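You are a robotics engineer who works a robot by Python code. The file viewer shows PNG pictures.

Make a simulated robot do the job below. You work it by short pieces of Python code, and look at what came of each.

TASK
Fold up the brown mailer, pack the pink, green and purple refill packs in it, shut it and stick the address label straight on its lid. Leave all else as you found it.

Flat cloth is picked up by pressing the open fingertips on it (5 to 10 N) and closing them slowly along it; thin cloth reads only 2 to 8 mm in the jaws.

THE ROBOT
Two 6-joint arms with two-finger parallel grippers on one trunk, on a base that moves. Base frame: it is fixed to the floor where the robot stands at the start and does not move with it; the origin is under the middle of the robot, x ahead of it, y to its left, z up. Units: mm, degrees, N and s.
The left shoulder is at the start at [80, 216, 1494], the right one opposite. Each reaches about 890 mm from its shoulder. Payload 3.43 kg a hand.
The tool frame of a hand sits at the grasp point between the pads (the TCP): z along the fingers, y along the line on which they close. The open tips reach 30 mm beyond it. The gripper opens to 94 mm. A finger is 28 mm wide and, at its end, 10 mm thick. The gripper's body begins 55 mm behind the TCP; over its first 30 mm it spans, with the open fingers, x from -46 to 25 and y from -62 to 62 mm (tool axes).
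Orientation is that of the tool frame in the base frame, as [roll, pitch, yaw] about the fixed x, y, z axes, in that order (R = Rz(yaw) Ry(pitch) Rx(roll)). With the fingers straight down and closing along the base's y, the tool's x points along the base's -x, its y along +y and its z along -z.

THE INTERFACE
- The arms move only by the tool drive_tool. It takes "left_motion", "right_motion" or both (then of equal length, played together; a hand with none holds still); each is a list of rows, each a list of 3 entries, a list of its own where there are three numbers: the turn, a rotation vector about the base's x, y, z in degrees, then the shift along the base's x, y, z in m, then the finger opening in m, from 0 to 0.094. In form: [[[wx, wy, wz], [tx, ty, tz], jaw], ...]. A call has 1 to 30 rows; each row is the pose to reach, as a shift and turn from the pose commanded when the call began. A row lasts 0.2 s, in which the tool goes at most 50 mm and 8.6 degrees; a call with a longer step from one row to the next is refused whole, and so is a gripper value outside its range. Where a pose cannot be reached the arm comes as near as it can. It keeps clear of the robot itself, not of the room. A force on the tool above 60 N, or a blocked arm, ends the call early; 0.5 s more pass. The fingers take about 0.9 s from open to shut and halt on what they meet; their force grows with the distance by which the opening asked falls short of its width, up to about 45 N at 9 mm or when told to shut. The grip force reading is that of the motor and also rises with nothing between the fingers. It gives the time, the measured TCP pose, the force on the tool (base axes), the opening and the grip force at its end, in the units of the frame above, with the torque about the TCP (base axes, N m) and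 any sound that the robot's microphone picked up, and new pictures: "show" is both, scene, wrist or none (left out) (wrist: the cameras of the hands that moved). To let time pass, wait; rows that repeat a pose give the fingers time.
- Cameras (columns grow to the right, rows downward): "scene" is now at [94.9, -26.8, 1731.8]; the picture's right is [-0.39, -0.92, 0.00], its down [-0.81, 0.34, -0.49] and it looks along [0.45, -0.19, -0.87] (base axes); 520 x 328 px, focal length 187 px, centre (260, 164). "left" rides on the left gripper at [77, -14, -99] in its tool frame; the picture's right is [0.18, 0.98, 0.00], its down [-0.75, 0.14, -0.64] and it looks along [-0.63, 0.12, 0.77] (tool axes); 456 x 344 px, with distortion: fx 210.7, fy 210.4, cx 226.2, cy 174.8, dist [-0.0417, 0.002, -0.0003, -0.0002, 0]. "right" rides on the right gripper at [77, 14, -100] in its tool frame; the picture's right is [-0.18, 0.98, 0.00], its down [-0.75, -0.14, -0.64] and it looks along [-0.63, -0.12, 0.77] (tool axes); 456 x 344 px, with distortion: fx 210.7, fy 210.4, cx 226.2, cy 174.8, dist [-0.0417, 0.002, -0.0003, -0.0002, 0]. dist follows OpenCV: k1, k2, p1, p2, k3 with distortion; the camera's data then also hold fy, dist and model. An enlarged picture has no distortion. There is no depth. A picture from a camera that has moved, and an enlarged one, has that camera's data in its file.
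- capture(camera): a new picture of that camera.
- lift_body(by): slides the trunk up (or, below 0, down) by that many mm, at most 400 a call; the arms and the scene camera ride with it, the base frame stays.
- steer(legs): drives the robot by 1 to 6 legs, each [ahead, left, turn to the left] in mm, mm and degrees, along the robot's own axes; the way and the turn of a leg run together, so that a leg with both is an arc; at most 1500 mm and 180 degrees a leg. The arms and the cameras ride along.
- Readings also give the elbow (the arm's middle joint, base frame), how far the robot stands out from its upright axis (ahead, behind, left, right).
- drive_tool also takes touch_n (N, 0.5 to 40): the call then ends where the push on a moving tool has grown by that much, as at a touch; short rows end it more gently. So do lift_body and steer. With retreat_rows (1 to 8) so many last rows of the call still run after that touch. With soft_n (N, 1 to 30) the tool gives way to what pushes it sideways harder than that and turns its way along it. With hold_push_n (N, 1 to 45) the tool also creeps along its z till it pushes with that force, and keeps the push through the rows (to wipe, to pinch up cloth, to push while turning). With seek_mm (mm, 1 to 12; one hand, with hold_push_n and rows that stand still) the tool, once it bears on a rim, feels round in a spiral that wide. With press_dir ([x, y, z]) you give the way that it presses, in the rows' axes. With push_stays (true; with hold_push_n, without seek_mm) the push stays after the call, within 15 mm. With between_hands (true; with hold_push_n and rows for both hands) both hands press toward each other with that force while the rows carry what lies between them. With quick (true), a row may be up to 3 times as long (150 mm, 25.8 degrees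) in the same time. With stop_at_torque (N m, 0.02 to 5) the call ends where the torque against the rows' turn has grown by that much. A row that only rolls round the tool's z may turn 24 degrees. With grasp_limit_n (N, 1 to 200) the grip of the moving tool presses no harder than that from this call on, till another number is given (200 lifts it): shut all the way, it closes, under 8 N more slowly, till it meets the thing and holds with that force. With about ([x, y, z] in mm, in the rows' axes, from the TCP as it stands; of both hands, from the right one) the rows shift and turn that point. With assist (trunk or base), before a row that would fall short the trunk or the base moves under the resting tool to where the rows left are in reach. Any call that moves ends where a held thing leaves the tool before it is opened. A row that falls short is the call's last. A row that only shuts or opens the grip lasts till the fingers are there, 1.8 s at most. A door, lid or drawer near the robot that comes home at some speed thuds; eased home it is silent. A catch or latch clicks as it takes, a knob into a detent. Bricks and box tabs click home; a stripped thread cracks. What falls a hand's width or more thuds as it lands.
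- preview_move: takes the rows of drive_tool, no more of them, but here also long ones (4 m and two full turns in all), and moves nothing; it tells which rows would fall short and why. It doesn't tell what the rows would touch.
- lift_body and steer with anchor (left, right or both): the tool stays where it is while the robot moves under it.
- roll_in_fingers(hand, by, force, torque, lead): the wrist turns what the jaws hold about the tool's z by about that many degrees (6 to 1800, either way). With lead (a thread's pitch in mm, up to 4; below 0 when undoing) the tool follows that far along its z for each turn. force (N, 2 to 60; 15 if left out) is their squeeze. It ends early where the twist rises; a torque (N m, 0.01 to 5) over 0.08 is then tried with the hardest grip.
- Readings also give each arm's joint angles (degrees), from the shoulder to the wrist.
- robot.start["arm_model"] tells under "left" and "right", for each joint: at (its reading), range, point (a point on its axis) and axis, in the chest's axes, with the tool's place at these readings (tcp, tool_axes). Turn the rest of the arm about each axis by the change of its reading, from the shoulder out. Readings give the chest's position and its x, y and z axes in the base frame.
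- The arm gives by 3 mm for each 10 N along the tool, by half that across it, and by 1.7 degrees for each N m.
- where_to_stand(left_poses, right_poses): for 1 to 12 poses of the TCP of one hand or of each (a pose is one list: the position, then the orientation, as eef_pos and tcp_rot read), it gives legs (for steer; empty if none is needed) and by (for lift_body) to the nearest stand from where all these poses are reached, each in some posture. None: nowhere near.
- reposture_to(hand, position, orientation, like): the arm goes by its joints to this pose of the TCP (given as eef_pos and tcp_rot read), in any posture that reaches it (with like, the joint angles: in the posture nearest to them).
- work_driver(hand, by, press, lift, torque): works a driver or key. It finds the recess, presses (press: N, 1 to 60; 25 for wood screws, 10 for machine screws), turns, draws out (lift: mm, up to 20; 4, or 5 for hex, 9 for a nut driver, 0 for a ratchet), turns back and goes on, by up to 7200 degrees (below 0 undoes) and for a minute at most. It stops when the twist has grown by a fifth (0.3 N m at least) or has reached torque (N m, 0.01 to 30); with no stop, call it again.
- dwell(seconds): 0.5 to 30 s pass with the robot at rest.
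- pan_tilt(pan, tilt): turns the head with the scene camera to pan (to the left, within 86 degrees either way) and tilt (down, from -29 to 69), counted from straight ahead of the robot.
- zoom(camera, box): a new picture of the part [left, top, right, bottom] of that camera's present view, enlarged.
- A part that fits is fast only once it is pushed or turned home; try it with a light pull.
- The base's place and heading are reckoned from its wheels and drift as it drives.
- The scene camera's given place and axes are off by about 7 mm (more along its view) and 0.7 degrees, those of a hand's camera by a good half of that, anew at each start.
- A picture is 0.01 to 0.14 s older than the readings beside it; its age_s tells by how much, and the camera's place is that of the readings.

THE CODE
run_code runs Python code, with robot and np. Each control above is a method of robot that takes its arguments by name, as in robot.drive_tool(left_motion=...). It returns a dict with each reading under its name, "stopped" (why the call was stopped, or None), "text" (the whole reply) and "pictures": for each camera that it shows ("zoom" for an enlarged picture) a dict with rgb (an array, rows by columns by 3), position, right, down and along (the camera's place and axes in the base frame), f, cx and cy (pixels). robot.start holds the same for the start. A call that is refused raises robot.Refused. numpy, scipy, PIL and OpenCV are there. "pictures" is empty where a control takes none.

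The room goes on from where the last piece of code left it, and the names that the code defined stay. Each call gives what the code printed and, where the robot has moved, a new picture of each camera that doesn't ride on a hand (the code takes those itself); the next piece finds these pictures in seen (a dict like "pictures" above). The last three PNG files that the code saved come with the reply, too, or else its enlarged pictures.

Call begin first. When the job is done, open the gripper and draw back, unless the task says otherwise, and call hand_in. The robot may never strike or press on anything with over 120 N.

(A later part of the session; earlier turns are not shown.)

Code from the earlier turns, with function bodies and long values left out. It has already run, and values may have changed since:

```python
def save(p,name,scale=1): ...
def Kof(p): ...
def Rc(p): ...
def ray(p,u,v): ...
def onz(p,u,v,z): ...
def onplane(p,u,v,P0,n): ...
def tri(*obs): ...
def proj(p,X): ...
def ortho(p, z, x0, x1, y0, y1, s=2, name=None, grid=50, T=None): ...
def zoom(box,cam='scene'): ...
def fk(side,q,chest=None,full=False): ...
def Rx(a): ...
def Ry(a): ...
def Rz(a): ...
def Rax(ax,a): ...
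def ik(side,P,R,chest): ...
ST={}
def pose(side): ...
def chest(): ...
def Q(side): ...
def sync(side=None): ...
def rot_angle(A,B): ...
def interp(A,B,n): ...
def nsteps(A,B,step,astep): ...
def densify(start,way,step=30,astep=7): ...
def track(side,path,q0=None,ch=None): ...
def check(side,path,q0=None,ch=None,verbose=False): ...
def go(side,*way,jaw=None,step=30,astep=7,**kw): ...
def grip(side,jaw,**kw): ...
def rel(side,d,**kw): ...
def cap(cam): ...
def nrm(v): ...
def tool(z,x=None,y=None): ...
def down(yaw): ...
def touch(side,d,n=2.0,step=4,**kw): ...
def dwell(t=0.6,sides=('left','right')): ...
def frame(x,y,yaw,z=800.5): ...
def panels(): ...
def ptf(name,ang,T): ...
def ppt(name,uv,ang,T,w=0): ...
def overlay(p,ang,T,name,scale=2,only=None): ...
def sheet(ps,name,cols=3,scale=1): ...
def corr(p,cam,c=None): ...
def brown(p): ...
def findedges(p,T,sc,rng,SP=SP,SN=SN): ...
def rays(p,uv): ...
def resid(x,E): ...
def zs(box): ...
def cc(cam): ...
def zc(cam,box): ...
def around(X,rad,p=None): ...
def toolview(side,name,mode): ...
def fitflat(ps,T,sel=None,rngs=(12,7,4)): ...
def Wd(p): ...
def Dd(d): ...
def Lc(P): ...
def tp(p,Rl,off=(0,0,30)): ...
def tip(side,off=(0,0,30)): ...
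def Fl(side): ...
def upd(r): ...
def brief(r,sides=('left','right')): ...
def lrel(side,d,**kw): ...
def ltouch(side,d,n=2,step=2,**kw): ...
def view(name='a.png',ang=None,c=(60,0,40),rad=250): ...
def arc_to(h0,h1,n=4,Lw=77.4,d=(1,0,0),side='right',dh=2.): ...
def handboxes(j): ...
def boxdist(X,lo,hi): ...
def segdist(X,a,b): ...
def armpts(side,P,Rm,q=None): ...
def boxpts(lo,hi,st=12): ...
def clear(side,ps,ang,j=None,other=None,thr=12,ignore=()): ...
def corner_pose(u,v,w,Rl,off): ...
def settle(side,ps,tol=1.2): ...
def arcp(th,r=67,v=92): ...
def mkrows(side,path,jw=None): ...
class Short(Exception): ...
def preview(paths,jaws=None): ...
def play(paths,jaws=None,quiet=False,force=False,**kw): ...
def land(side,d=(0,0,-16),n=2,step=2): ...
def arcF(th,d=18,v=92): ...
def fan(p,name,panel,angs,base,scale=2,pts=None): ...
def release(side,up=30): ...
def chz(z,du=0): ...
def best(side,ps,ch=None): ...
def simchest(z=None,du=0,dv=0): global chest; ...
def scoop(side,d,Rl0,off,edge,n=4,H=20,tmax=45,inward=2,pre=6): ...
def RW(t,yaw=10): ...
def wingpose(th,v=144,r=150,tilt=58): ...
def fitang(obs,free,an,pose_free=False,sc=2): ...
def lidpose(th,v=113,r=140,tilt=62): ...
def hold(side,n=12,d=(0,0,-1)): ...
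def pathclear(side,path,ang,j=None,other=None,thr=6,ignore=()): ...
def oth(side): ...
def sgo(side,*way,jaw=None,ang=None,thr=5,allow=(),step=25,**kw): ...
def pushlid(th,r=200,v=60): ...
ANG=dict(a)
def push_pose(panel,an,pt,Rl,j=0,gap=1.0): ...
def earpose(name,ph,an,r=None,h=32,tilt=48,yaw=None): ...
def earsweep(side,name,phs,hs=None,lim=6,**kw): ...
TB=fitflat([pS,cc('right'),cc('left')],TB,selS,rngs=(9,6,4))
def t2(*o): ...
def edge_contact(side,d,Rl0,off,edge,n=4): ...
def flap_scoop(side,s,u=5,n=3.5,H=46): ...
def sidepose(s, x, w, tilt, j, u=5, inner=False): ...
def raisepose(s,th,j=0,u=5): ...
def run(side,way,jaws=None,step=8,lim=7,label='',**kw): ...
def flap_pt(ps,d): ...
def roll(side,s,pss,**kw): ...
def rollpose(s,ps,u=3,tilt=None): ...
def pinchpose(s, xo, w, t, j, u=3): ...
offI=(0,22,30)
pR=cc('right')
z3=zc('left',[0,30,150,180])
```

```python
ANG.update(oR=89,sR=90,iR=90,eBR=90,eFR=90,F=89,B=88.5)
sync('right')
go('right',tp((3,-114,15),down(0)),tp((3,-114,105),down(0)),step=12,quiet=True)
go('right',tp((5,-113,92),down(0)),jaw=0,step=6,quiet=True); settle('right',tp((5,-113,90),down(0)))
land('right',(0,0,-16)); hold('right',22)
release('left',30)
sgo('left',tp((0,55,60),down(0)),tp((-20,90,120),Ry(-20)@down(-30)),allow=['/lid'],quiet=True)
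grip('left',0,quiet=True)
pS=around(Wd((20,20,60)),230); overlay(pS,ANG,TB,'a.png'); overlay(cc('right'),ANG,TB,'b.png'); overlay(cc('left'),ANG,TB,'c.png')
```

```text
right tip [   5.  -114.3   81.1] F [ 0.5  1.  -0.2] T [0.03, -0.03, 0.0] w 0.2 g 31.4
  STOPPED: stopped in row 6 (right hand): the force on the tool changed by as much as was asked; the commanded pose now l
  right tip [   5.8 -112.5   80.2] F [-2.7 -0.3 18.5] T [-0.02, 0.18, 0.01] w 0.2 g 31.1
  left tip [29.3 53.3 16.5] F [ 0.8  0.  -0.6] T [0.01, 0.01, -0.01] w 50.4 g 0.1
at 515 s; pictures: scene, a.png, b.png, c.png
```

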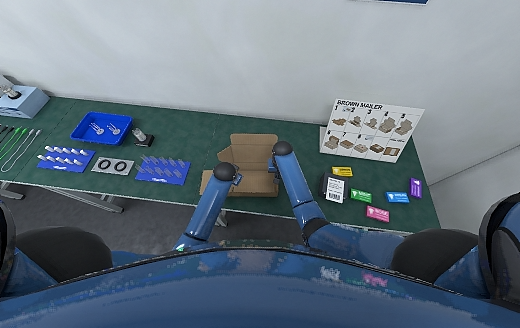

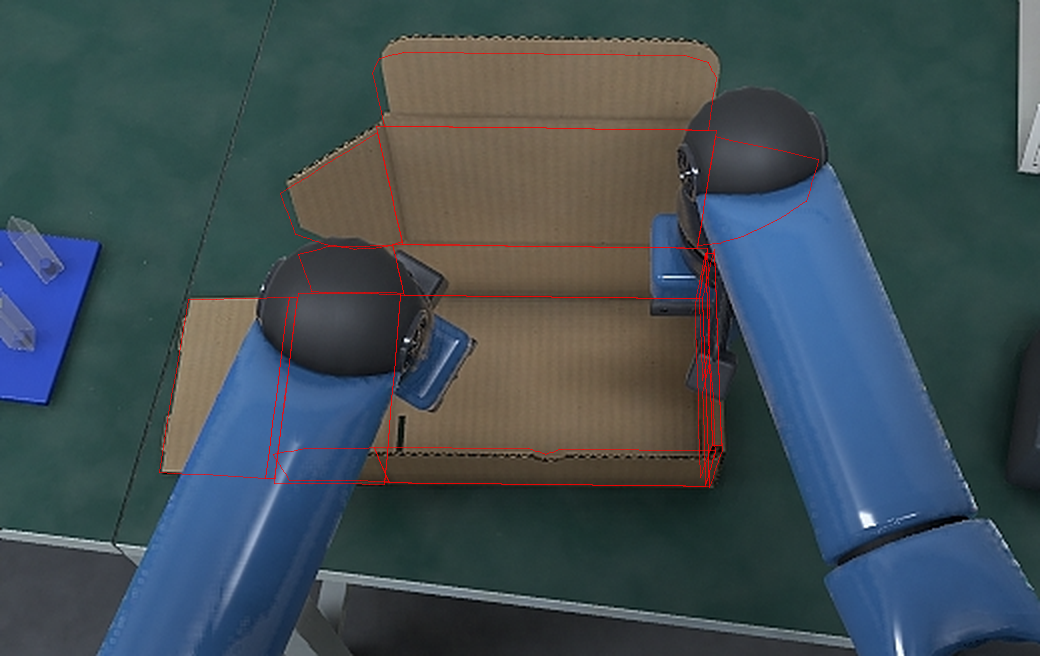

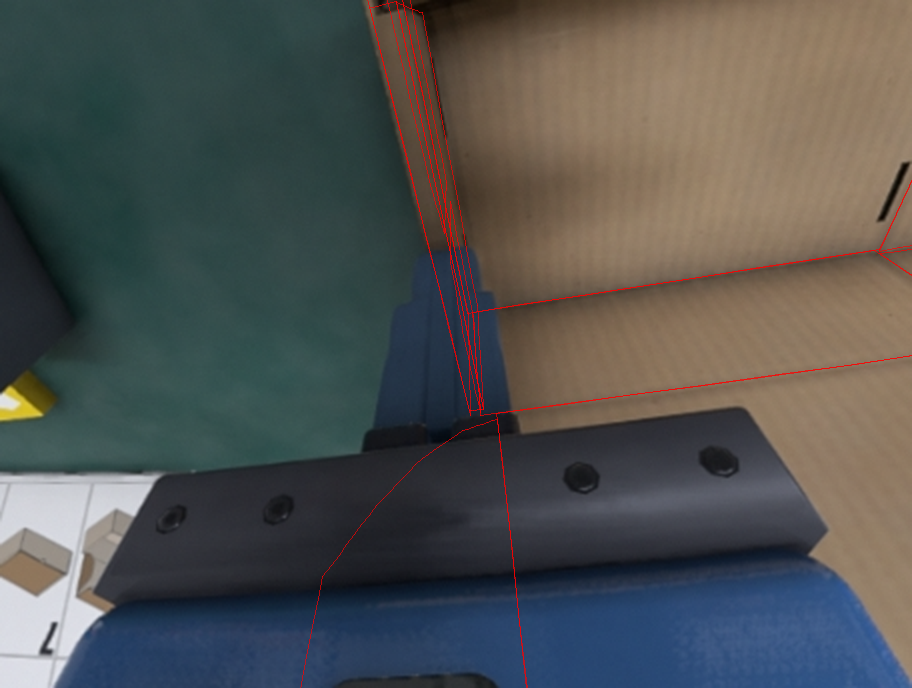

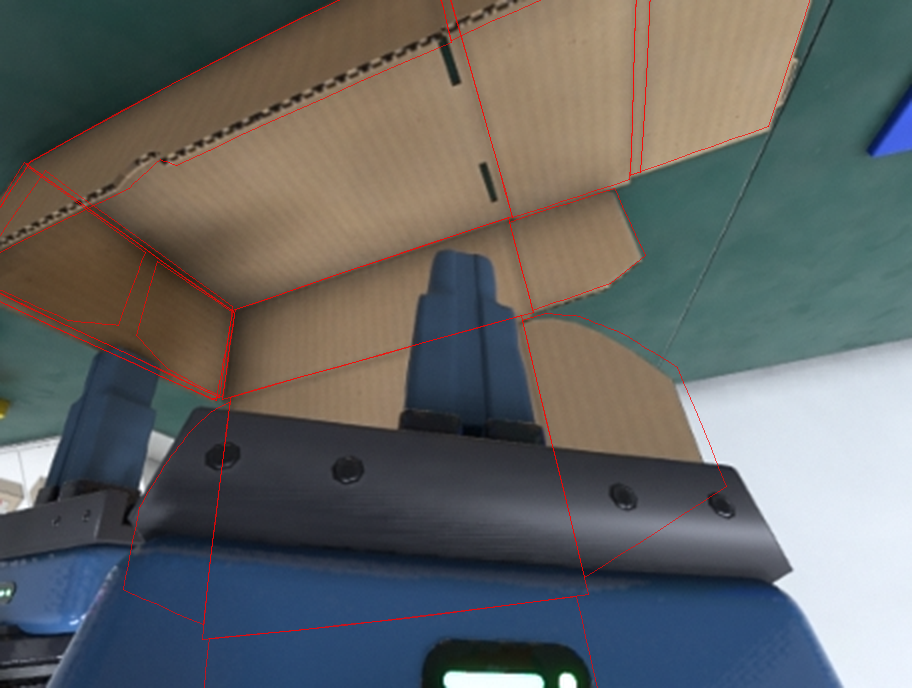

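```python
def push_pose(panel,an,pt,Rl,j=0,gap=1.0,sgn=-1):
    M=ptf(panel,an,TB); n=sgn*M[:3,2]; X=ppt(panel,[pt],an,TB)[0]; Rm=TB[:3,:3]@Rl
    cs=np.array([[x,y,0] for x in(-14,14) for y in(-10.5-j/2,10.5+j/2)])@Rm.T
    c=X+n*(gap-(cs@n).min()); return (c-Rm[:,2]*30,Rm)
RP2=Ry(-55)@down(-90); ANG.update(lid=-2)
def wpush(lid,w): return push_pose('wL',{**ANG,'lid':lid,'wL':w},(238,148),RP2,sgn=1)
sgo('left',tp((-10,140,165),RP2),wpush(8,35),quiet=True)
run('left',[wpush(-5,22),wpush(-15,12),wpush(-25,5)],label='-25')
run('left',[wpush(-35,0),wpush(-45,-3),wpush(-55,-5)],label='-55')
pL0=cc('left'); overlay(pL0,{**ANG,'lid':-55,'wL':-5},TB,'c.png')
run('left',[wpush(-40,0),wpush(-25,10),wpush(-5,30)],label='back')
an={**ANG,'lid':-25,'wL':10}
pS=around(Wd((60,20,80)),230); pL=cc('left'); overlay(pS,an,TB,'a.png'); overlay(pL,an,TB,'b.png')
```

```text
-25  left tip [108.1 148.8 159.8] F [-1.9 -0.6 -0.2] T [0.01, 0.05, -0.02] w 0.1 g 34.7
-55  left tip [146.4 149.  129.6] F [-2.  -0.8  2.3] T [-0.05, -0.02, -0.03] w 0.1 g 34.6
back  left tip [ 53.7 136.6 169.3] F [-0.1 -0.1 -0.1] T [0.01, -0.03, -0.03] w 0.1 g 35.4
at 528 s; pictures: scene, c.png, a.png, b.png
```

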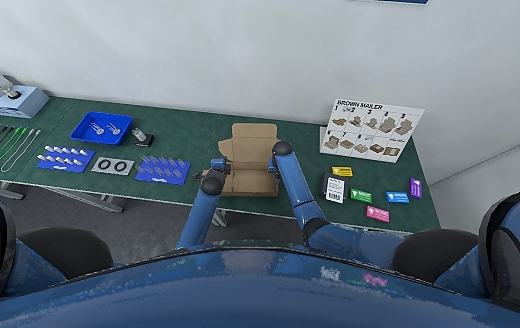

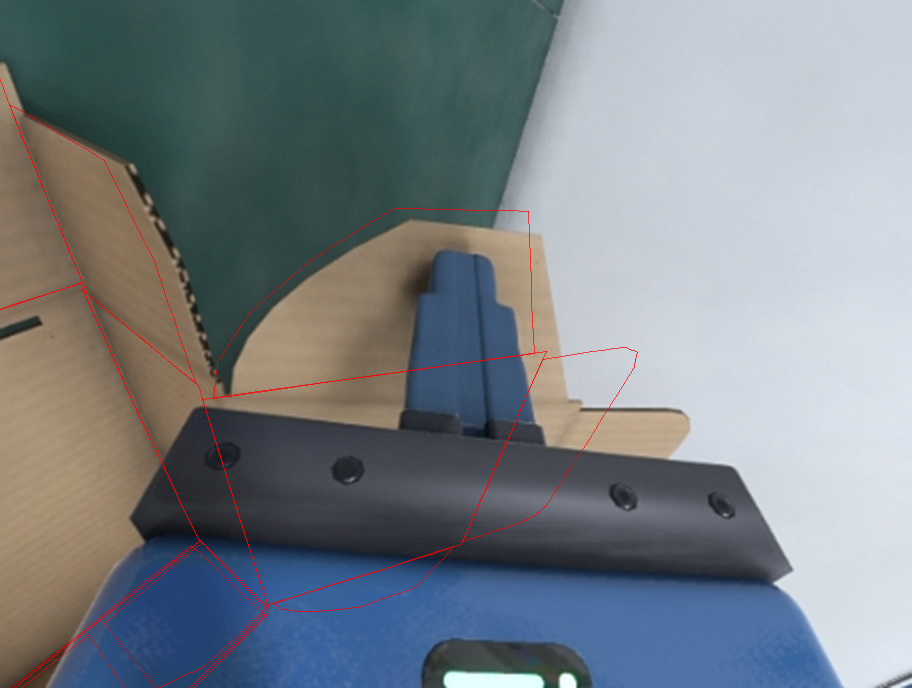

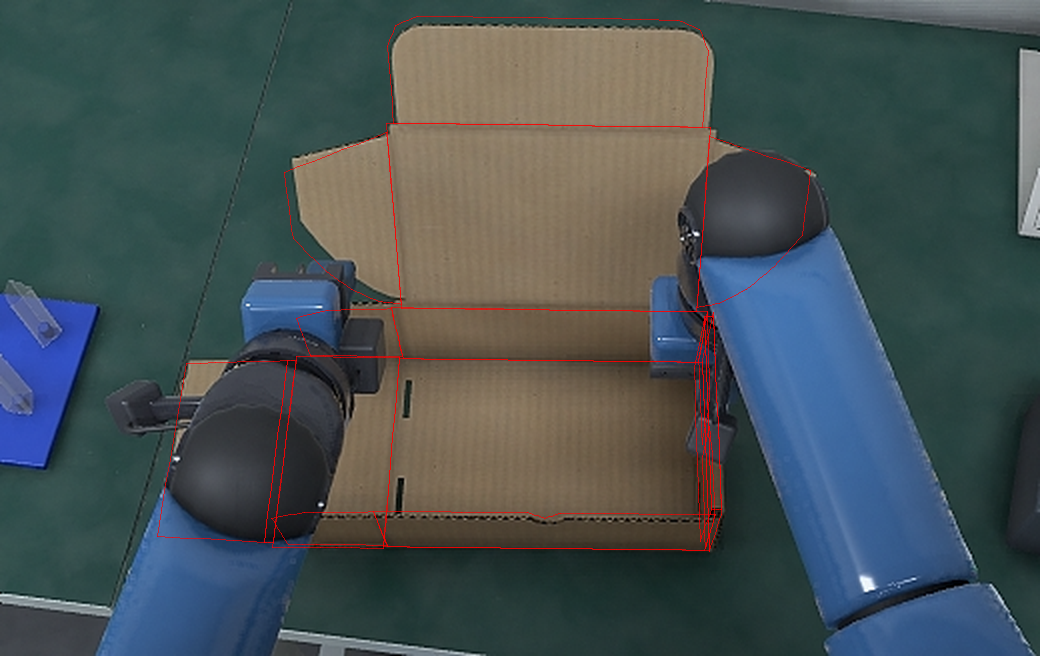

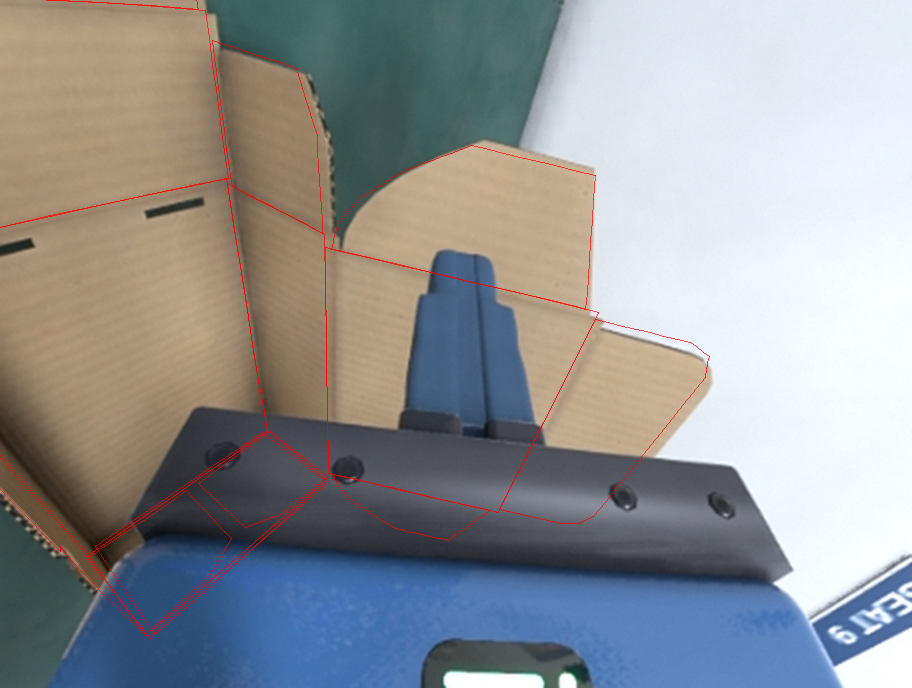

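```python
a,_=fitang([(pL,(600,319),'lid',(296.8,104.5)),(pL,(594,168),'wL',(266,172.6)),(pL,(484,141),'wL',(216,172.6)),(pL,(311,76),'eBL',(135,181.4)),(pL,(338,250),'B',(151.4,111.9)),(pS,(390,125),'lid',(296.8,104.5)),(pS,(293,158),'wL',(266,172.6)),(pS,(715,129),'lid',(296.8,-104.5))],['B','lid','wL'],an)
ANG=dict(a)
release('right',30)
sgo('right',tp((0,-113,125),Ry(-15)@down(0)),quiet=True)
sgo('left',tp((-10,200,130),Ry(-30)@down(-30)),quiet=True)
r=upd(robot.steer(legs=[[12,48,0]],anchor='both')); sync()
r=upd(robot.lift_body(by=-80,anchor='both')); brief(r); sync(); print(ST['robot x, y, heading'],Lc(chest()[0]))
pS=around(Wd((20,40,40)),230); pL=cc('left'); pR=cc('right')
overlay(pS,ANG,TB,'a.png'); overlay(pL,ANG,TB,'b.png'); overlay(pR,ANG,TB,'c.png')
```

```text
{'F': 89.0, 'B': 84.2, 'lid': -16.0, 'wL': -7.4, 'eBR': 90.0, 'eFR': 90.0, 'oR': 89.0, 'sR': 90.0, 'iR': 90.0} d [] res [4, 4, 7, 10, 19, 5, 5, 4]
  right tip [   4.9 -114.2  102.1] F [ 0.7  0.2 -0.8] T [-0.01, 0.0, 0.03] w 0.2 g 31.2
  left tip [ -9.6 200.  131. ] F [-1.1  0.1 -1.1] T [0.01, -0.01, 0.03] w 0.1 g 35.2
  right tip [  -0.3 -112.6  125.2] F [ 0.6 -0.4  0.2] T [0.04, 0.06, 0.0] w 0.2 g 31.3
[204.2, -80.0, 14.0] [-455.7   28.5  605.3]
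at 537 s; pictures: scene, a.png, b.png, c.png
```

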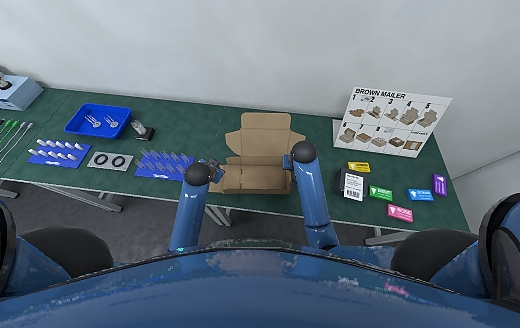

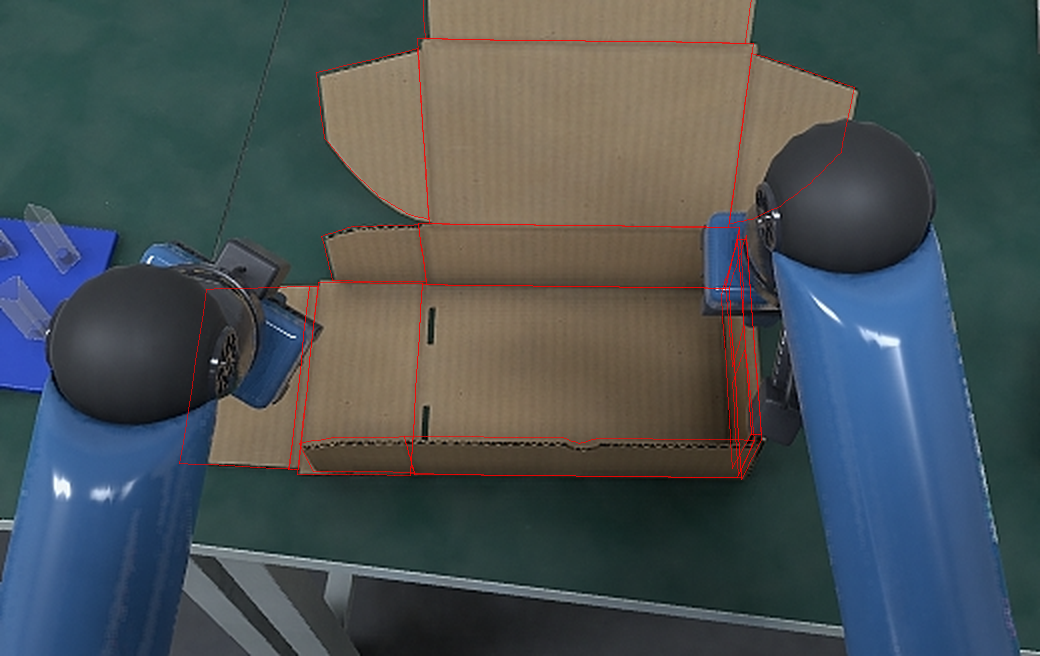

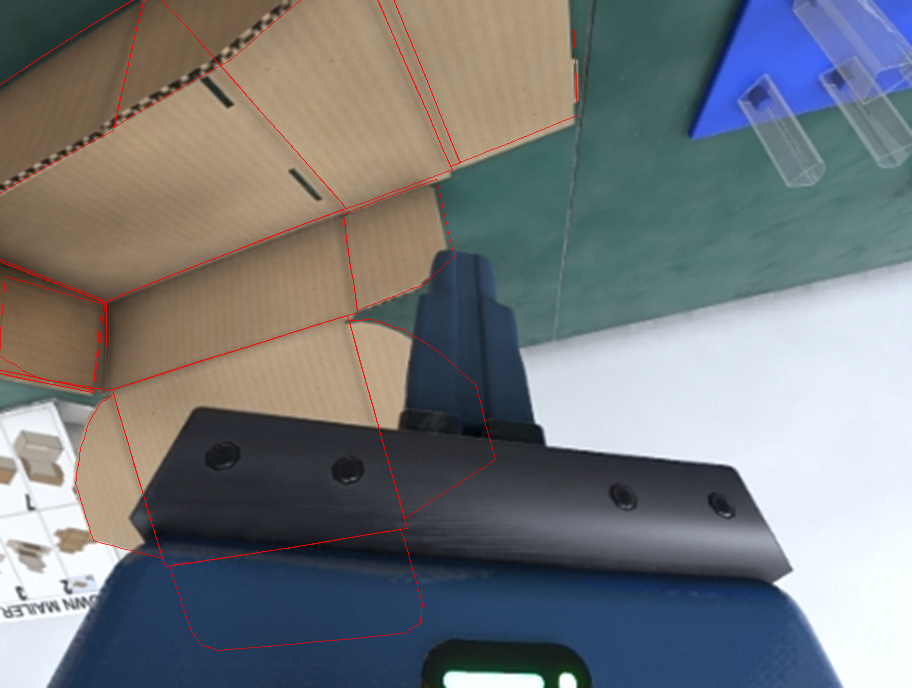

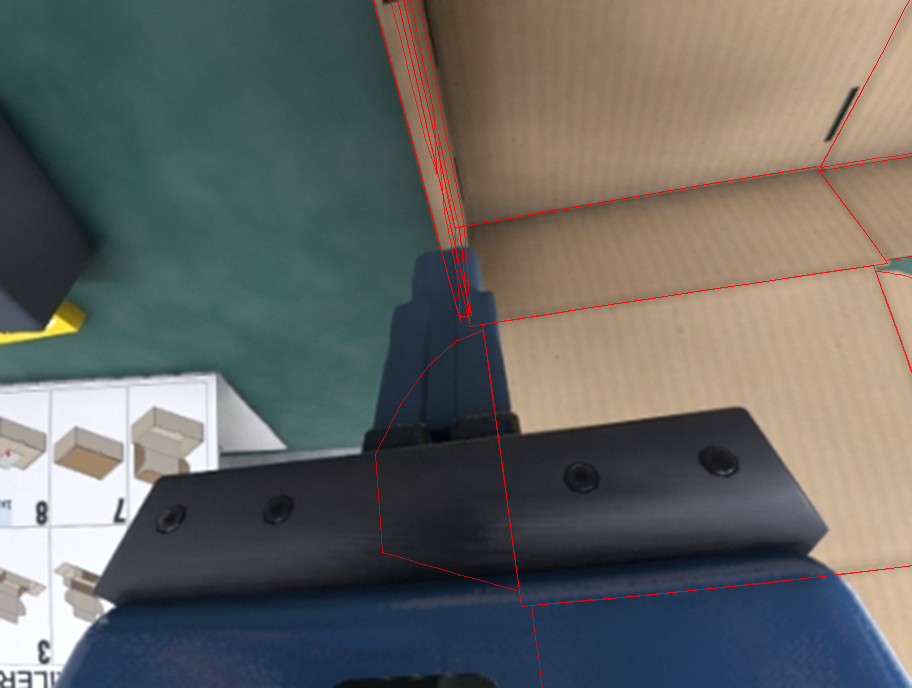

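```python
TB=TB@frame(0,-1,0,0)
sgo('right',tp((5,-45,110),Ry(-12)@down(0)),tp((10,-45,50),down(0)),quiet=True)
go('right',tp((10,-45,9),down(0)),jaw=50,step=12,quiet=True); land('right'); hold('right',18)
LE=Rx(-48)@down(0); LE2=Rz(10)@LE
sgo('left',tp((20,205,60),LE2),tp((30,203,36),LE2),tp((112,200,30),LE2),earpose('eBL',-15,ANG,h=17)[0])
earsweep('left','eBL',[-5,5,15,25]); ANG['B']=88
earsweep('left','eBL',[35,45])
earsweep('left','eBL',[55,65,75])
earsweep('left','eBL',[85,95,105])
earsweep('left','eBL',[115,122,130],hs=24)
earsweep('left','eBL',[120,110,100,90,80,68],hs=24)
ANG['eBL']=88
pL=cc('left'); pS=around(Wd((0,80,40)),150)
overlay(pL,ANG,TB,'b.png'); overlay(pS,ANG,TB,'a.png')
```

```text
right tip [  9.9 -45.3   2.2] F [ 0.4 -0.5  0.7] T [0.02, 0.01, 0.01] w 50.9 g 0.0
  STOPPED: stopped in row 5 (right hand): the force on the tool changed by as much as was asked; the commanded pose now l
  right tip [  9.8 -45.5   1.9] F [-2.  -1.  15.8] T [-0.13, 0.16, 0.0] w 50.4 g 0.1
  left tip [106.2 158.3  16.2] F [-0.6 -0.2 -1. ] T [0.01, -0.02, 0.01] w 0.1 g 34.6
25  left tip [ 70.1 163.2  19.5] F [ 1.   0.6 -0.3] T [0.06, -0.01, 0.04] w 0.1 g 35.1
45  left tip [ 54.5 152.9  20.4] F [1.2 0.9 1.3] T [-0.01, 0.03, 0.02] w 0.1 g 34.7
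75  left tip [ 33.4 136.4  23.9] F [1. 1. 0.] T [-0.02, -0.04, 0.03] w 0.1 g 34.8
105  left tip [ 24.  110.3  25. ] F [0.3 1.1 0.2] T [0.03, -0.02, 0.04] w 0.1 g 34.4
130  left tip [26.2 92.  25.1] F [ 0.1  1.6 -0.1] T [0.05, -0.01, -0.02] w 0.1 g 34.6
68  left tip [ 37.8 140.   26.7] F [ 0.  -0.3  0.2] T [-0.02, 0.01, -0.02] w 0.1 g 35.1
at 560 s; pictures: scene, b.png, a.png
```

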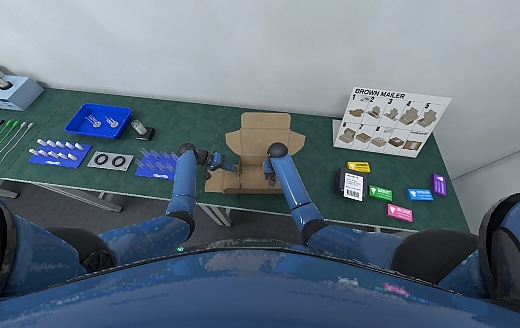

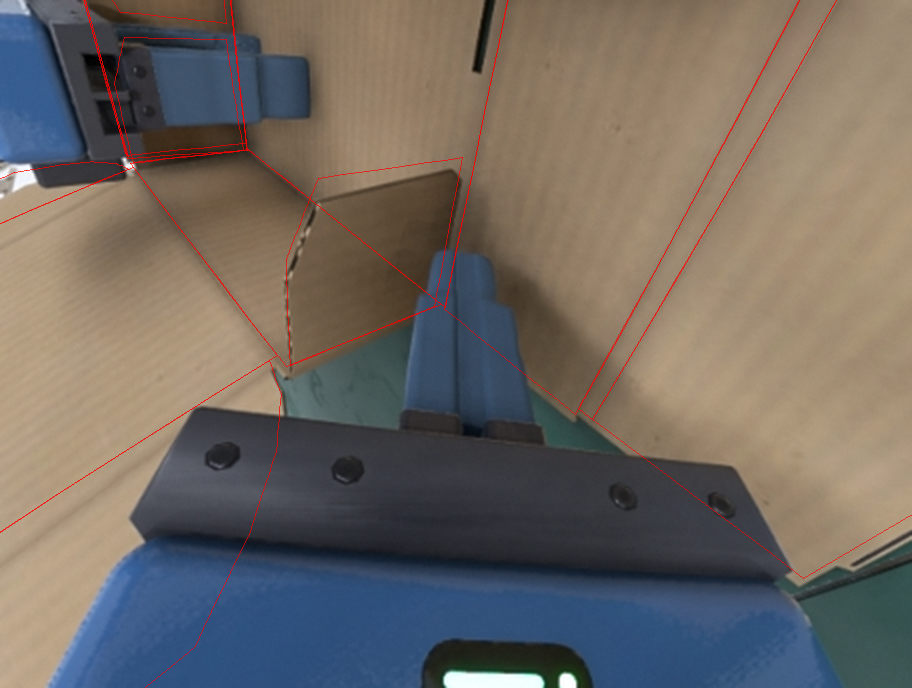

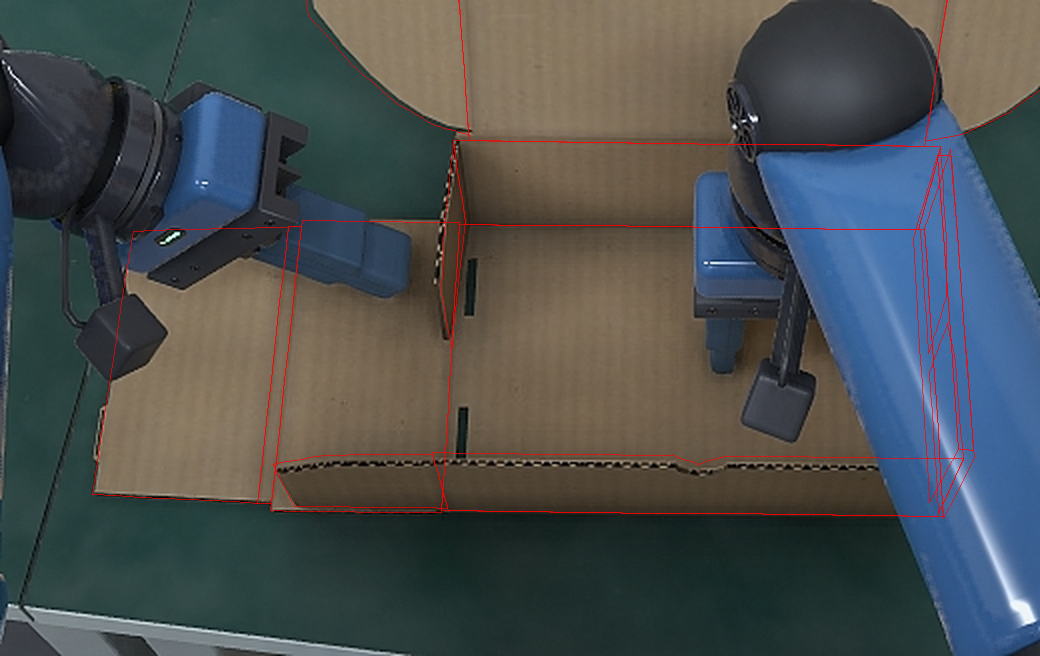

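```python
ANG.update(eBL=86,B=85,F=87)
LE3=Rz(25)@LE
sgo('left',tp((-10,165,70),Rz(14)@LE),tp((-40,178,97),Rz(20)@LE),tp((-105,178,97),LE3),tp((-112,170,40),LE3),earpose('eFL',-18,ANG,h=17)[0])
earsweep('left','eFL',[-5,5,15,25])
earsweep('left','eFL',[35,45])
earsweep('left','eFL',[55,65,75])
earsweep('left','eFL',[85,95,105])
earsweep('left','eFL',[115,122,130],hs=24)
earsweep('left','eFL',[120,110,100,90,80,68],hs=24)
ANG['eFL']=88
pL=cc('left'); pS=around(Wd((0,80,40)),150)
overlay(pL,ANG,TB,'b.png'); overlay(pS,ANG,TB,'a.png')
```

```text
Traceback (most recent call last):
  File "code86", line 4, in <module>
    sgo('left',tp((-10,165,70),Rz(14)@LE),tp((-40,178,97),Rz(20)@LE),tp((-105,178,97),LE3),tp((-112,170,40),LE3),earpose('eFL',-18,ANG,h=17)[0])
    ~~~^^^^^^^^^^^^^^^^^^^^^^^^^^^^^^^^^^^^^^^^^^^^^^^^^^^^^^^^^^^^^^^^^^^^^^^^^^^^^^^^^^^^^^^^^^^^^^^^^^^^^^^^^^^^^^^^^^^^^^^^^^^^^^^^^^^^^^^^^
  File "code49", line 17, in sgo
    return play({side:path},{side:jaw} if jaw is not None else None,**kw)
  File "code28", line 17, in play
    if 'fall short' in t: raise Short(t)
                          ^^^^^^^^^^^^^^
Short: left hand would fall short: row 9 (row 9: the arm would meet the robot's body; short by 11.0 mm and 0.0 degrees; another posture of the arm reaches the last pose; with assist the robot looks for a place from which the rows are in reach)
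at 560 s; pictures: scene
```

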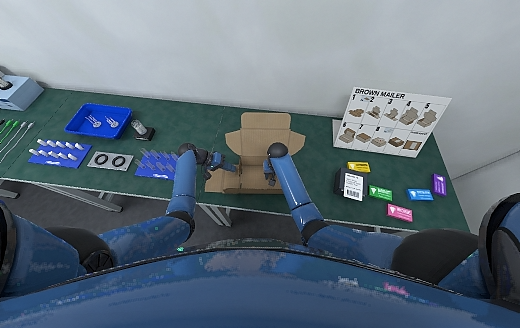

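```python
LE4=Rz(22)@Rx(-35)@down(0)
sgo('left',tp((-10,165,70),Rz(14)@LE),tp((-40,170,95),LE4),tp((-102,170,92),LE4),tp((-110,166,40),Rz(28)@Rx(-42)@down(0)),earpose('eFL',-18,ANG,h=17)[0])
earsweep('left','eFL',[-5,5,15,25])
earsweep('left','eFL',[35,45])
earsweep('left','eFL',[55,65,75])
earsweep('left','eFL',[85,95,105])
earsweep('left','eFL',[115,122,130],hs=24)
earsweep('left','eFL',[120,110,100,90,80,68],hs=24)
ANG['eFL']=88
pL=cc('left'); pS=around(Wd((0,80,40)),150)
overlay(pL,ANG,TB,'b.png'); overlay(pS,ANG,TB,'a.png')
```

```text
left tip [-110.   154.5   16.4] F [ 0.5 -0.6  0.2] T [0.01, -0.01, 0.0] w 0.1 g 34.7
25  left tip [-69.4 160.2  19.7] F [-1.  -0.3  0.5] T [-0.03, -0.03, 0.0] w 0.1 g 34.9
45  left tip [-54.9 151.   20.5] F [-0.1  0.6 -0.7] T [0.01, 0.02, -0.02] w 0.1 g 35.2
75  left tip [-36.4 132.6  24.2] F [-1.7  1.1 -0.9] T [0.08, 0.04, -0.05] w 0.1 g 34.7
105  left tip [-27.  113.7  26.4] F [-0.3  0.9 -0.5] T [-0.05, 0.0, -0.02] w 0.1 g 34.0
130  left tip [-28.1  91.4  26.5] F [0.1 1.5 0.1] T [0.05, 0.01, -0.03] w 0.1 g 34.7
68  left tip [-39.9 136.9  25.2] F [ 0.   0.2 -0.1] T [-0.03, 0.01, 0.0] w 0.1 g 34.9
at 578 s; pictures: scene, b.png, a.png
```

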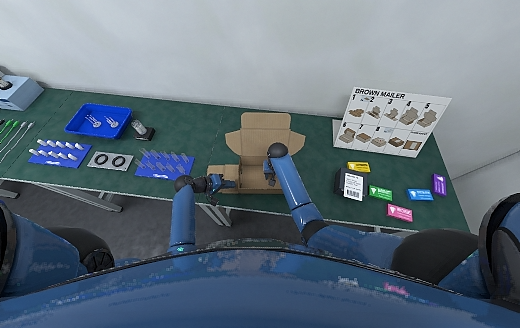

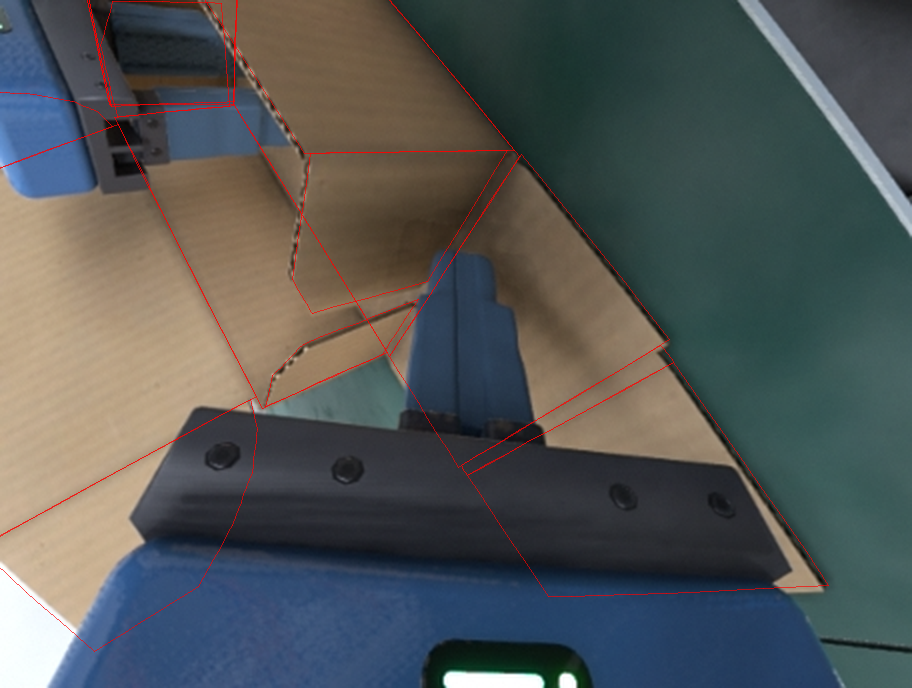

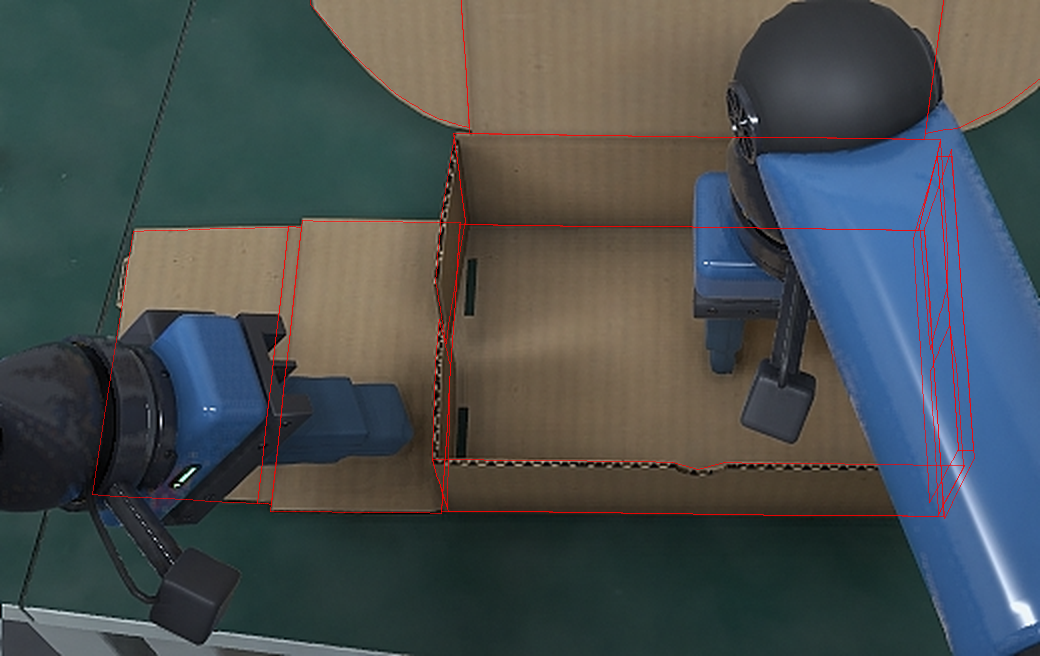

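```python
release('right',25)
sgo('left',tp((-25,180,60),Rx(-25)@down(0)),tp((0,250,60),down(0)),quiet=True)
r=upd(robot.lift_body(by=80,anchor='both')); sync(); print(Lc(chest()[0]))
go('right',tp((15,-55,9),down(0)),step=12,quiet=True); land('right'); hold('right',20)
sgo('left',tp((5,281,30),down(0),(0,-10.5,30)),quiet=True)
flap_scoop('left',1)
pL=cc('left'); pS=around(Wd((0,170,40)),150)
an={**ANG,'oL':13,'sL':4,'iL':4}
overlay(pL,an,TB,'b.png'); overlay(pS,an,TB,'a.png')
```

```text
right tip [  9.3 -44.9  21.3] F [-0.   0.4  0.7] T [-0.0, -0.01, 0.02] w 50.4 g 0.1
[-455.5   31.2  684. ]
  right tip [ 13.8 -54.6   2.6] F [ 0.1 -1.4  1. ] T [-0.01, 0.02, 0.0] w 50.3 g 0.0
  STOPPED: stopped in row 5 (right hand): the force on the tool changed by as much as was asked; the commanded pose now l
  right tip [ 13.8 -54.4   2.3] F [-3.6 -3.1 17.7] T [0.06, 0.19, 0.04] w 49.8 g 0.0
  left tip [  4.8 289.7  -0.5] F [-0.8 -0.6  1.7] T [0.01, 0.05, 0.02] w 0.1 g 34.2
  STOPPED: stopped in row 10 (left hand): the force on the tool changed by as much as was asked; the commanded pose now l
   push [  4.8 276.6  -0.1] [0.3 0.7 0.3]
   push [  6.2 273.8  -1.5] [0.2 2.  1.1]
   push [  6.2 273.8  -1.4] [1.5 3.6 0.8]
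{'f+/table': 0.1, 'f-/table': 0.0, 'body/sleeves': 8.8}
  left tip [  5.7 275.1  38.7] F [0.7 3.  0.6] T [0.02, -0.03, -0.01] w 0.1 g 34.5
  left tip [  5.7 275.   38.8] F [0.3 3.  0.2] T [0.06, -0.05, 0.03] w 0.1 g 35.0
  right tip [ 14.  -54.3   2.3] F [-3.9 -3.4 20. ] T [0.06, 0.21, 0.11] w 49.8 g 0.0
corner [  6.2 273.8  -1.4] -> [  5.7 266.5  44.9]
at 605 s; pictures: scene, b.png, a.png
```

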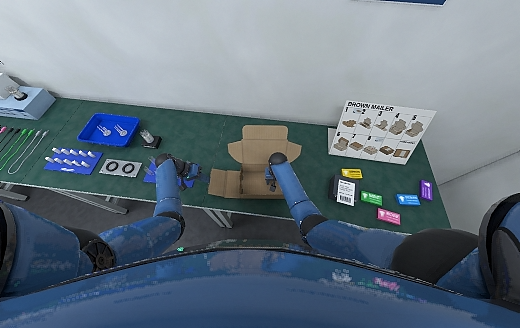

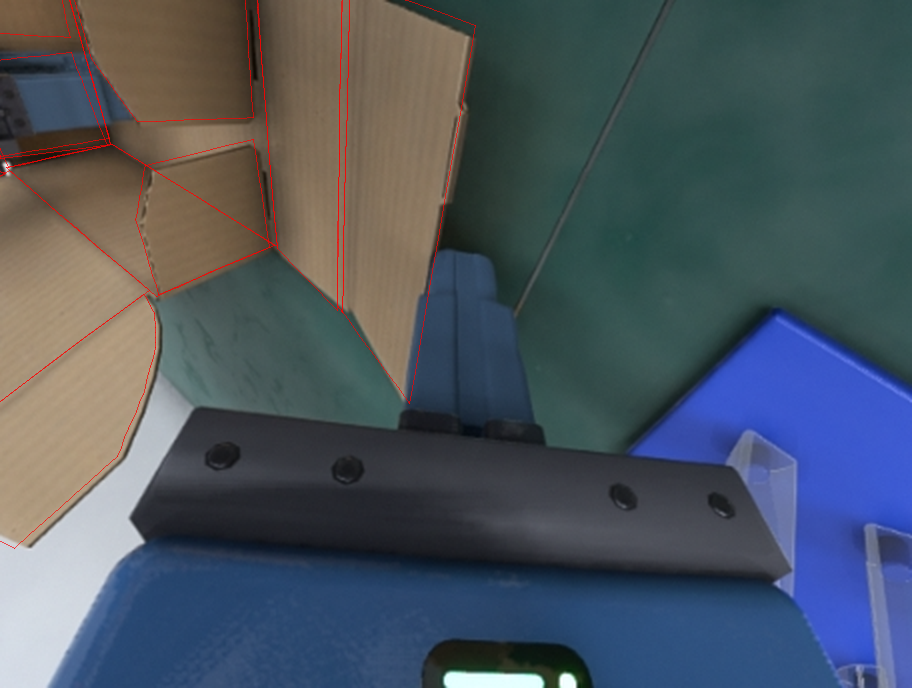

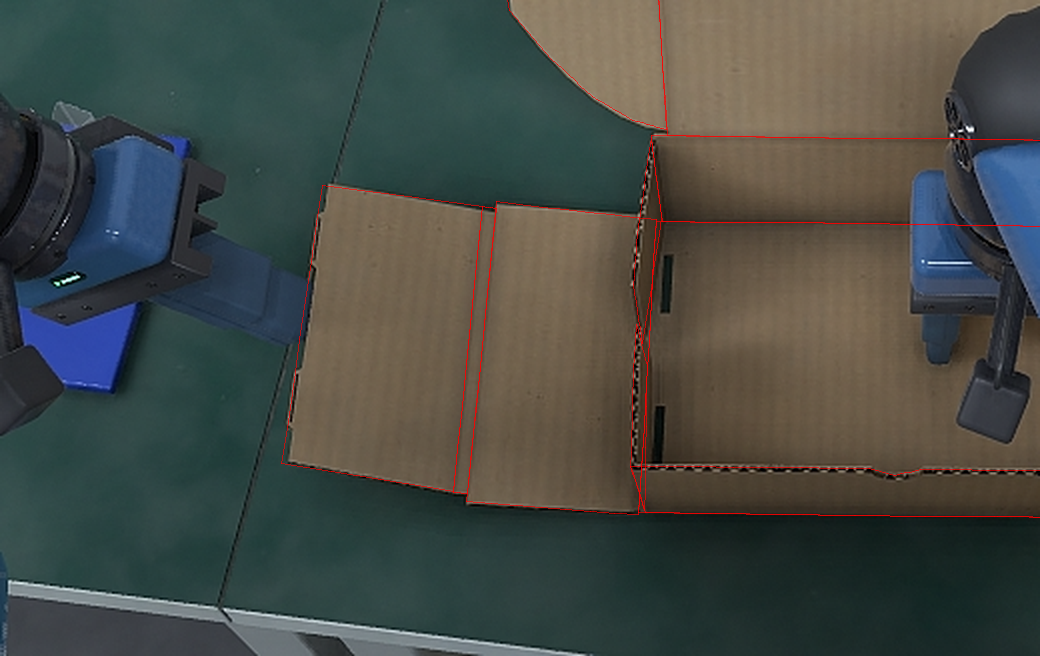

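```python
print(pathclear('left',[raisepose(1,t) for t in range(18,96,4)],None,0,oth('left'),thr=10))
run('left',[raisepose(1,t) for t in(20,25,32)],label='32')
run('left',[raisepose(1,t) for t in(40,48,56)],label='56')
run('left',[raisepose(1,t,j) for t,j in((62,18),(68,36),(74,54))],[18,36,54],label='74')
run('left',[raisepose(1,t,54) for t in(80,86,92)],label='92')
pL0=cc('left'); overlay(pL0,{**ANG,'oL':87,'sL':5,'iL':5},TB,'c.png')
roll('left',1,[20,30,40])
roll('left',1,[50,60,70])
roll('left',1,[80,90,97])
pL=cc('left'); pS=around(Wd((0,70,70)),150)
an={**ANG,'oL':90,'sL':49,'iL':49}
overlay(pL,an,TB,'b.png'); overlay(pS,an,TB,'a.png')
```

```text
{'body/sleeves': 6.1}
32  left tip [  4.6 237.3  64.8] F [ 0.3  1.8 -0.3] T [0.01, -0.04, 0.02] w 0.1 g 34.5
56  left tip [  4.1 198.6 108.3] F [-0.6  1.  -0.2] T [0.06, 0.01, -0.05] w 0.1 g 34.7
74  left tip [  4.6 187.1 118.2] F [0.7 0.6 0.3] T [0.0, 0.0, 0.02] w 54.5 g 0.0
92  left tip [  4.6 146.4 128.9] F [0.6 0.9 0. ] T [-0.0, -0.02, 0.07] w 54.5 g 0.0
40  left tip [  3.6 114.5 125.6] F [1.2 0.4 1.6] T [-0.09, -0.08, 0.04] w 55.7 g 0.1
70  left tip [  2.2  94.8 103.3] F [-1.  -0.6  1.6] T [-0.06, 0.01, -0.05] w 58.3 g 0.4
97  left tip [ 2.4 89.1 77.5] F [-1.1 -0.5  1.4] T [-0.07, 0.03, -0.02] w 58.3 g 1.0
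at 623 s; pictures: scene, c.png, b.png, a.png
```

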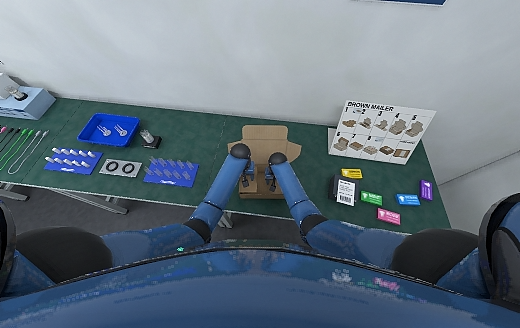

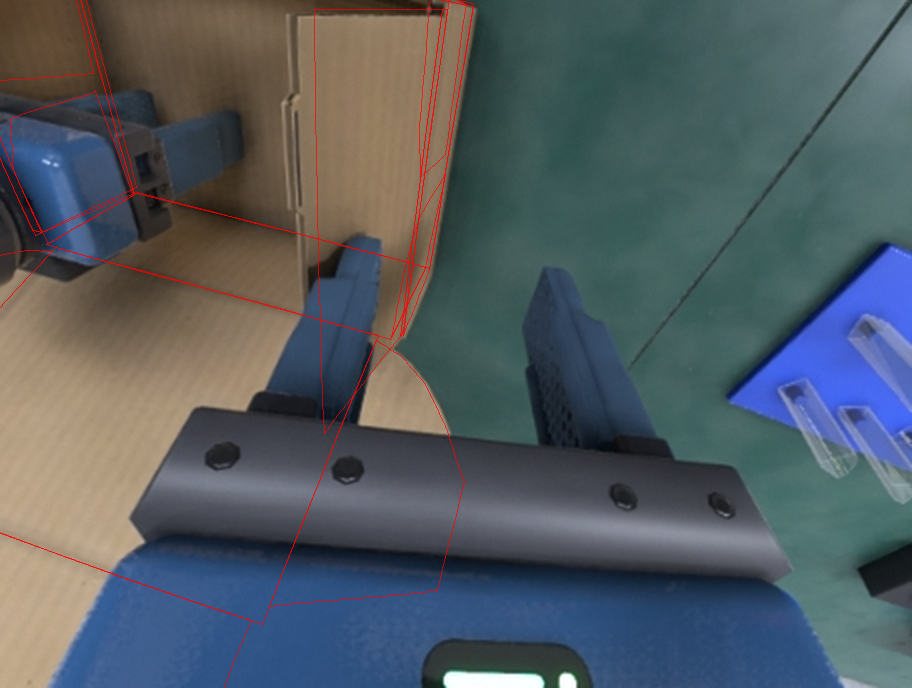

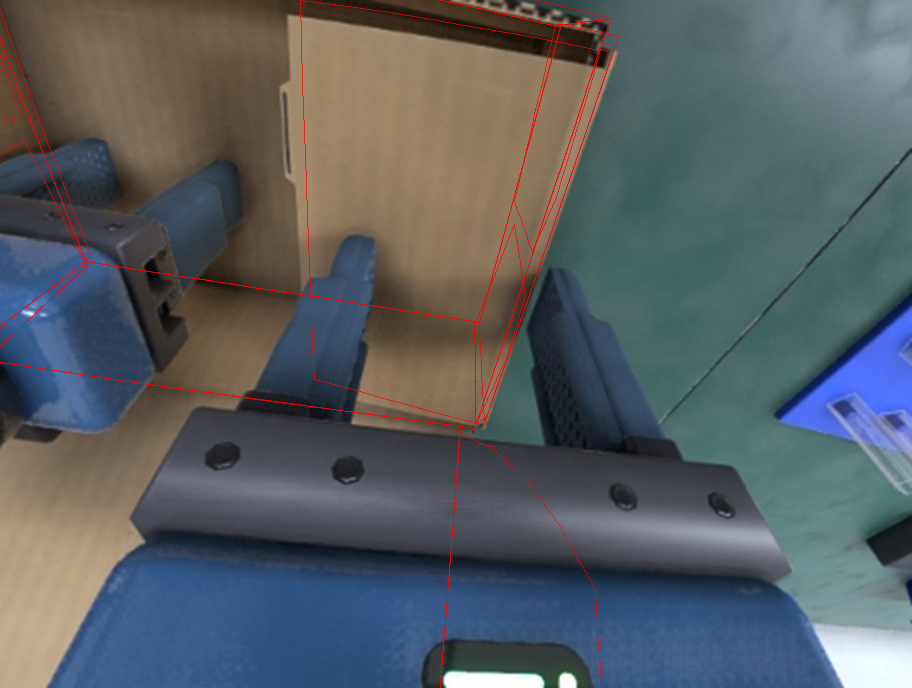

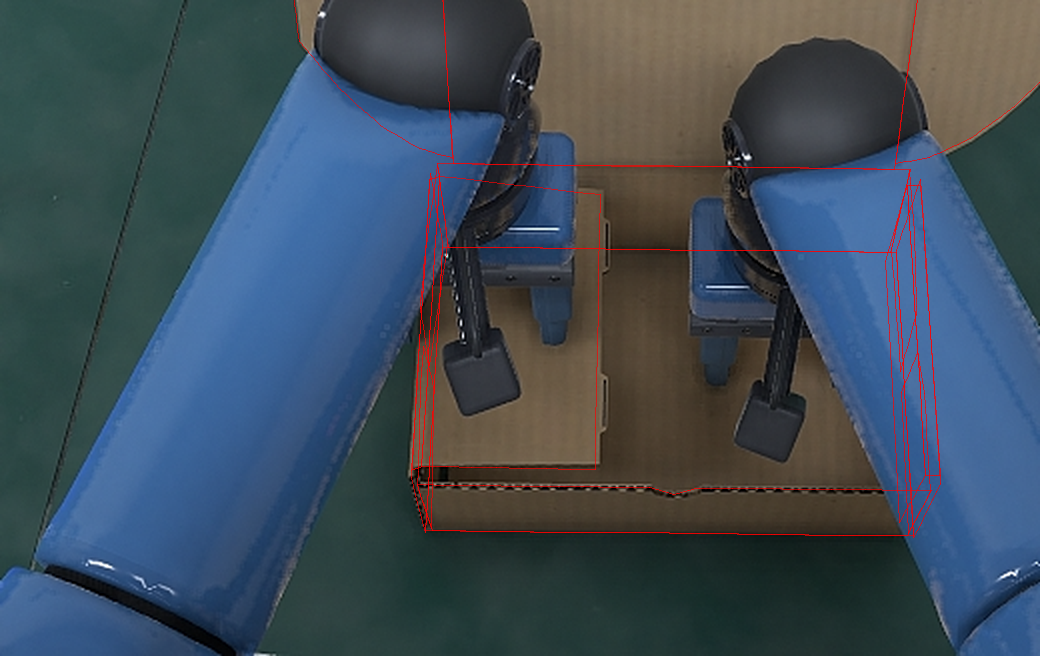

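```python
roll('left',1,[103,110,116])
roll('left',1,[122,130],lim=10)
roll('left',1,[138,145],lim=10)
roll('left',1,[151,156],lim=10)
pL=cc('left'); overlay(pL,{**ANG,'oL':90,'sL':78,'iL':78},TB,'b.png'); z3=zc('right',[256,30,456,180]); save(z3,'a.png',2)
```

```text
116  left tip [ 3.  88.  56.1] F [0.5 1.4 2.7] T [-0.01, -0.04, 0.0] w 56.1 g 1.0
130  left tip [ 2.  92.2 42.9] F [0.7 1.  2.5] T [0.04, -0.07, -0.03] w 51.2 g 1.7
  left tip [ 1.7 96.3 33.6] F [-0.6  0.2  0.6] T [0.04, 0.01, -0.01] w 42.4 g 2.5
  STOPPED: stopped in row 3 (left hand): the held thing left the tool; the commanded pose is now the measured one
Traceback (most recent call last):
  File "code90", line 4, in <module>
    roll('left',1,[138,145],lim=10)
    ~~~~^^^^^^^^^^^^^^^^^^^^^^^^^^^
  File "code71", line 11, in roll
    w=[rollpose(s,p) for p in pss]; run(side,[a for a,b in w],[b for a,b in w],label=str(pss[-1]),step=6,**kw)
                                    ~~~^^^^^^^^^^^^^^^^^^^^^^^^^^^^^^^^^^^^^^^^^^^^^^^^^^^^^^^^^^^^^^^^^^^^^^^
  File "code70", line 13, in run
    r=play({side:path},{side:js},quiet=True,**kw)
  File "code28", line 39, in play
    if r['stopped'] and 'touch_n' not in kw and 'stop_at_torque' not in kw: raise Short('stopped')
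                                                                            ^^^^^^^^^^^^^^^^^^^^^^
Short: stopped
at 628 s; pictures: scene
```

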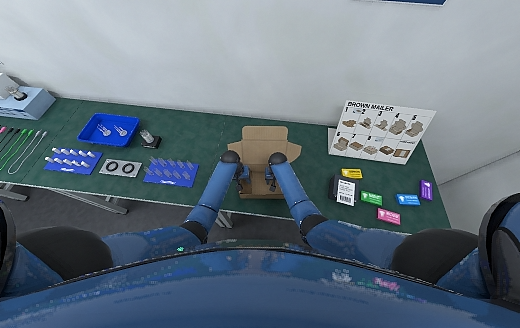

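```python
dwell(0.5)
pL=cc('left'); overlay(pL,{**ANG,'oL':90,'sL':72,'iL':72},TB,'b.png'); save(cc('right'),'a.png',2)
```

```text
left tip [ 1.7 96.3 33.6] F [-1.6  0.1 -0.8] T [-0.0, 0.07, -0.02] w 42.4 g 2.2
  right tip [ 14.3 -54.1   2.3] F [-2.9 -2.3 18.7] T [0.05, 0.14, 0.08] w 49.9 g 0.0
at 629 s; pictures: scene, b.png, a.png
```

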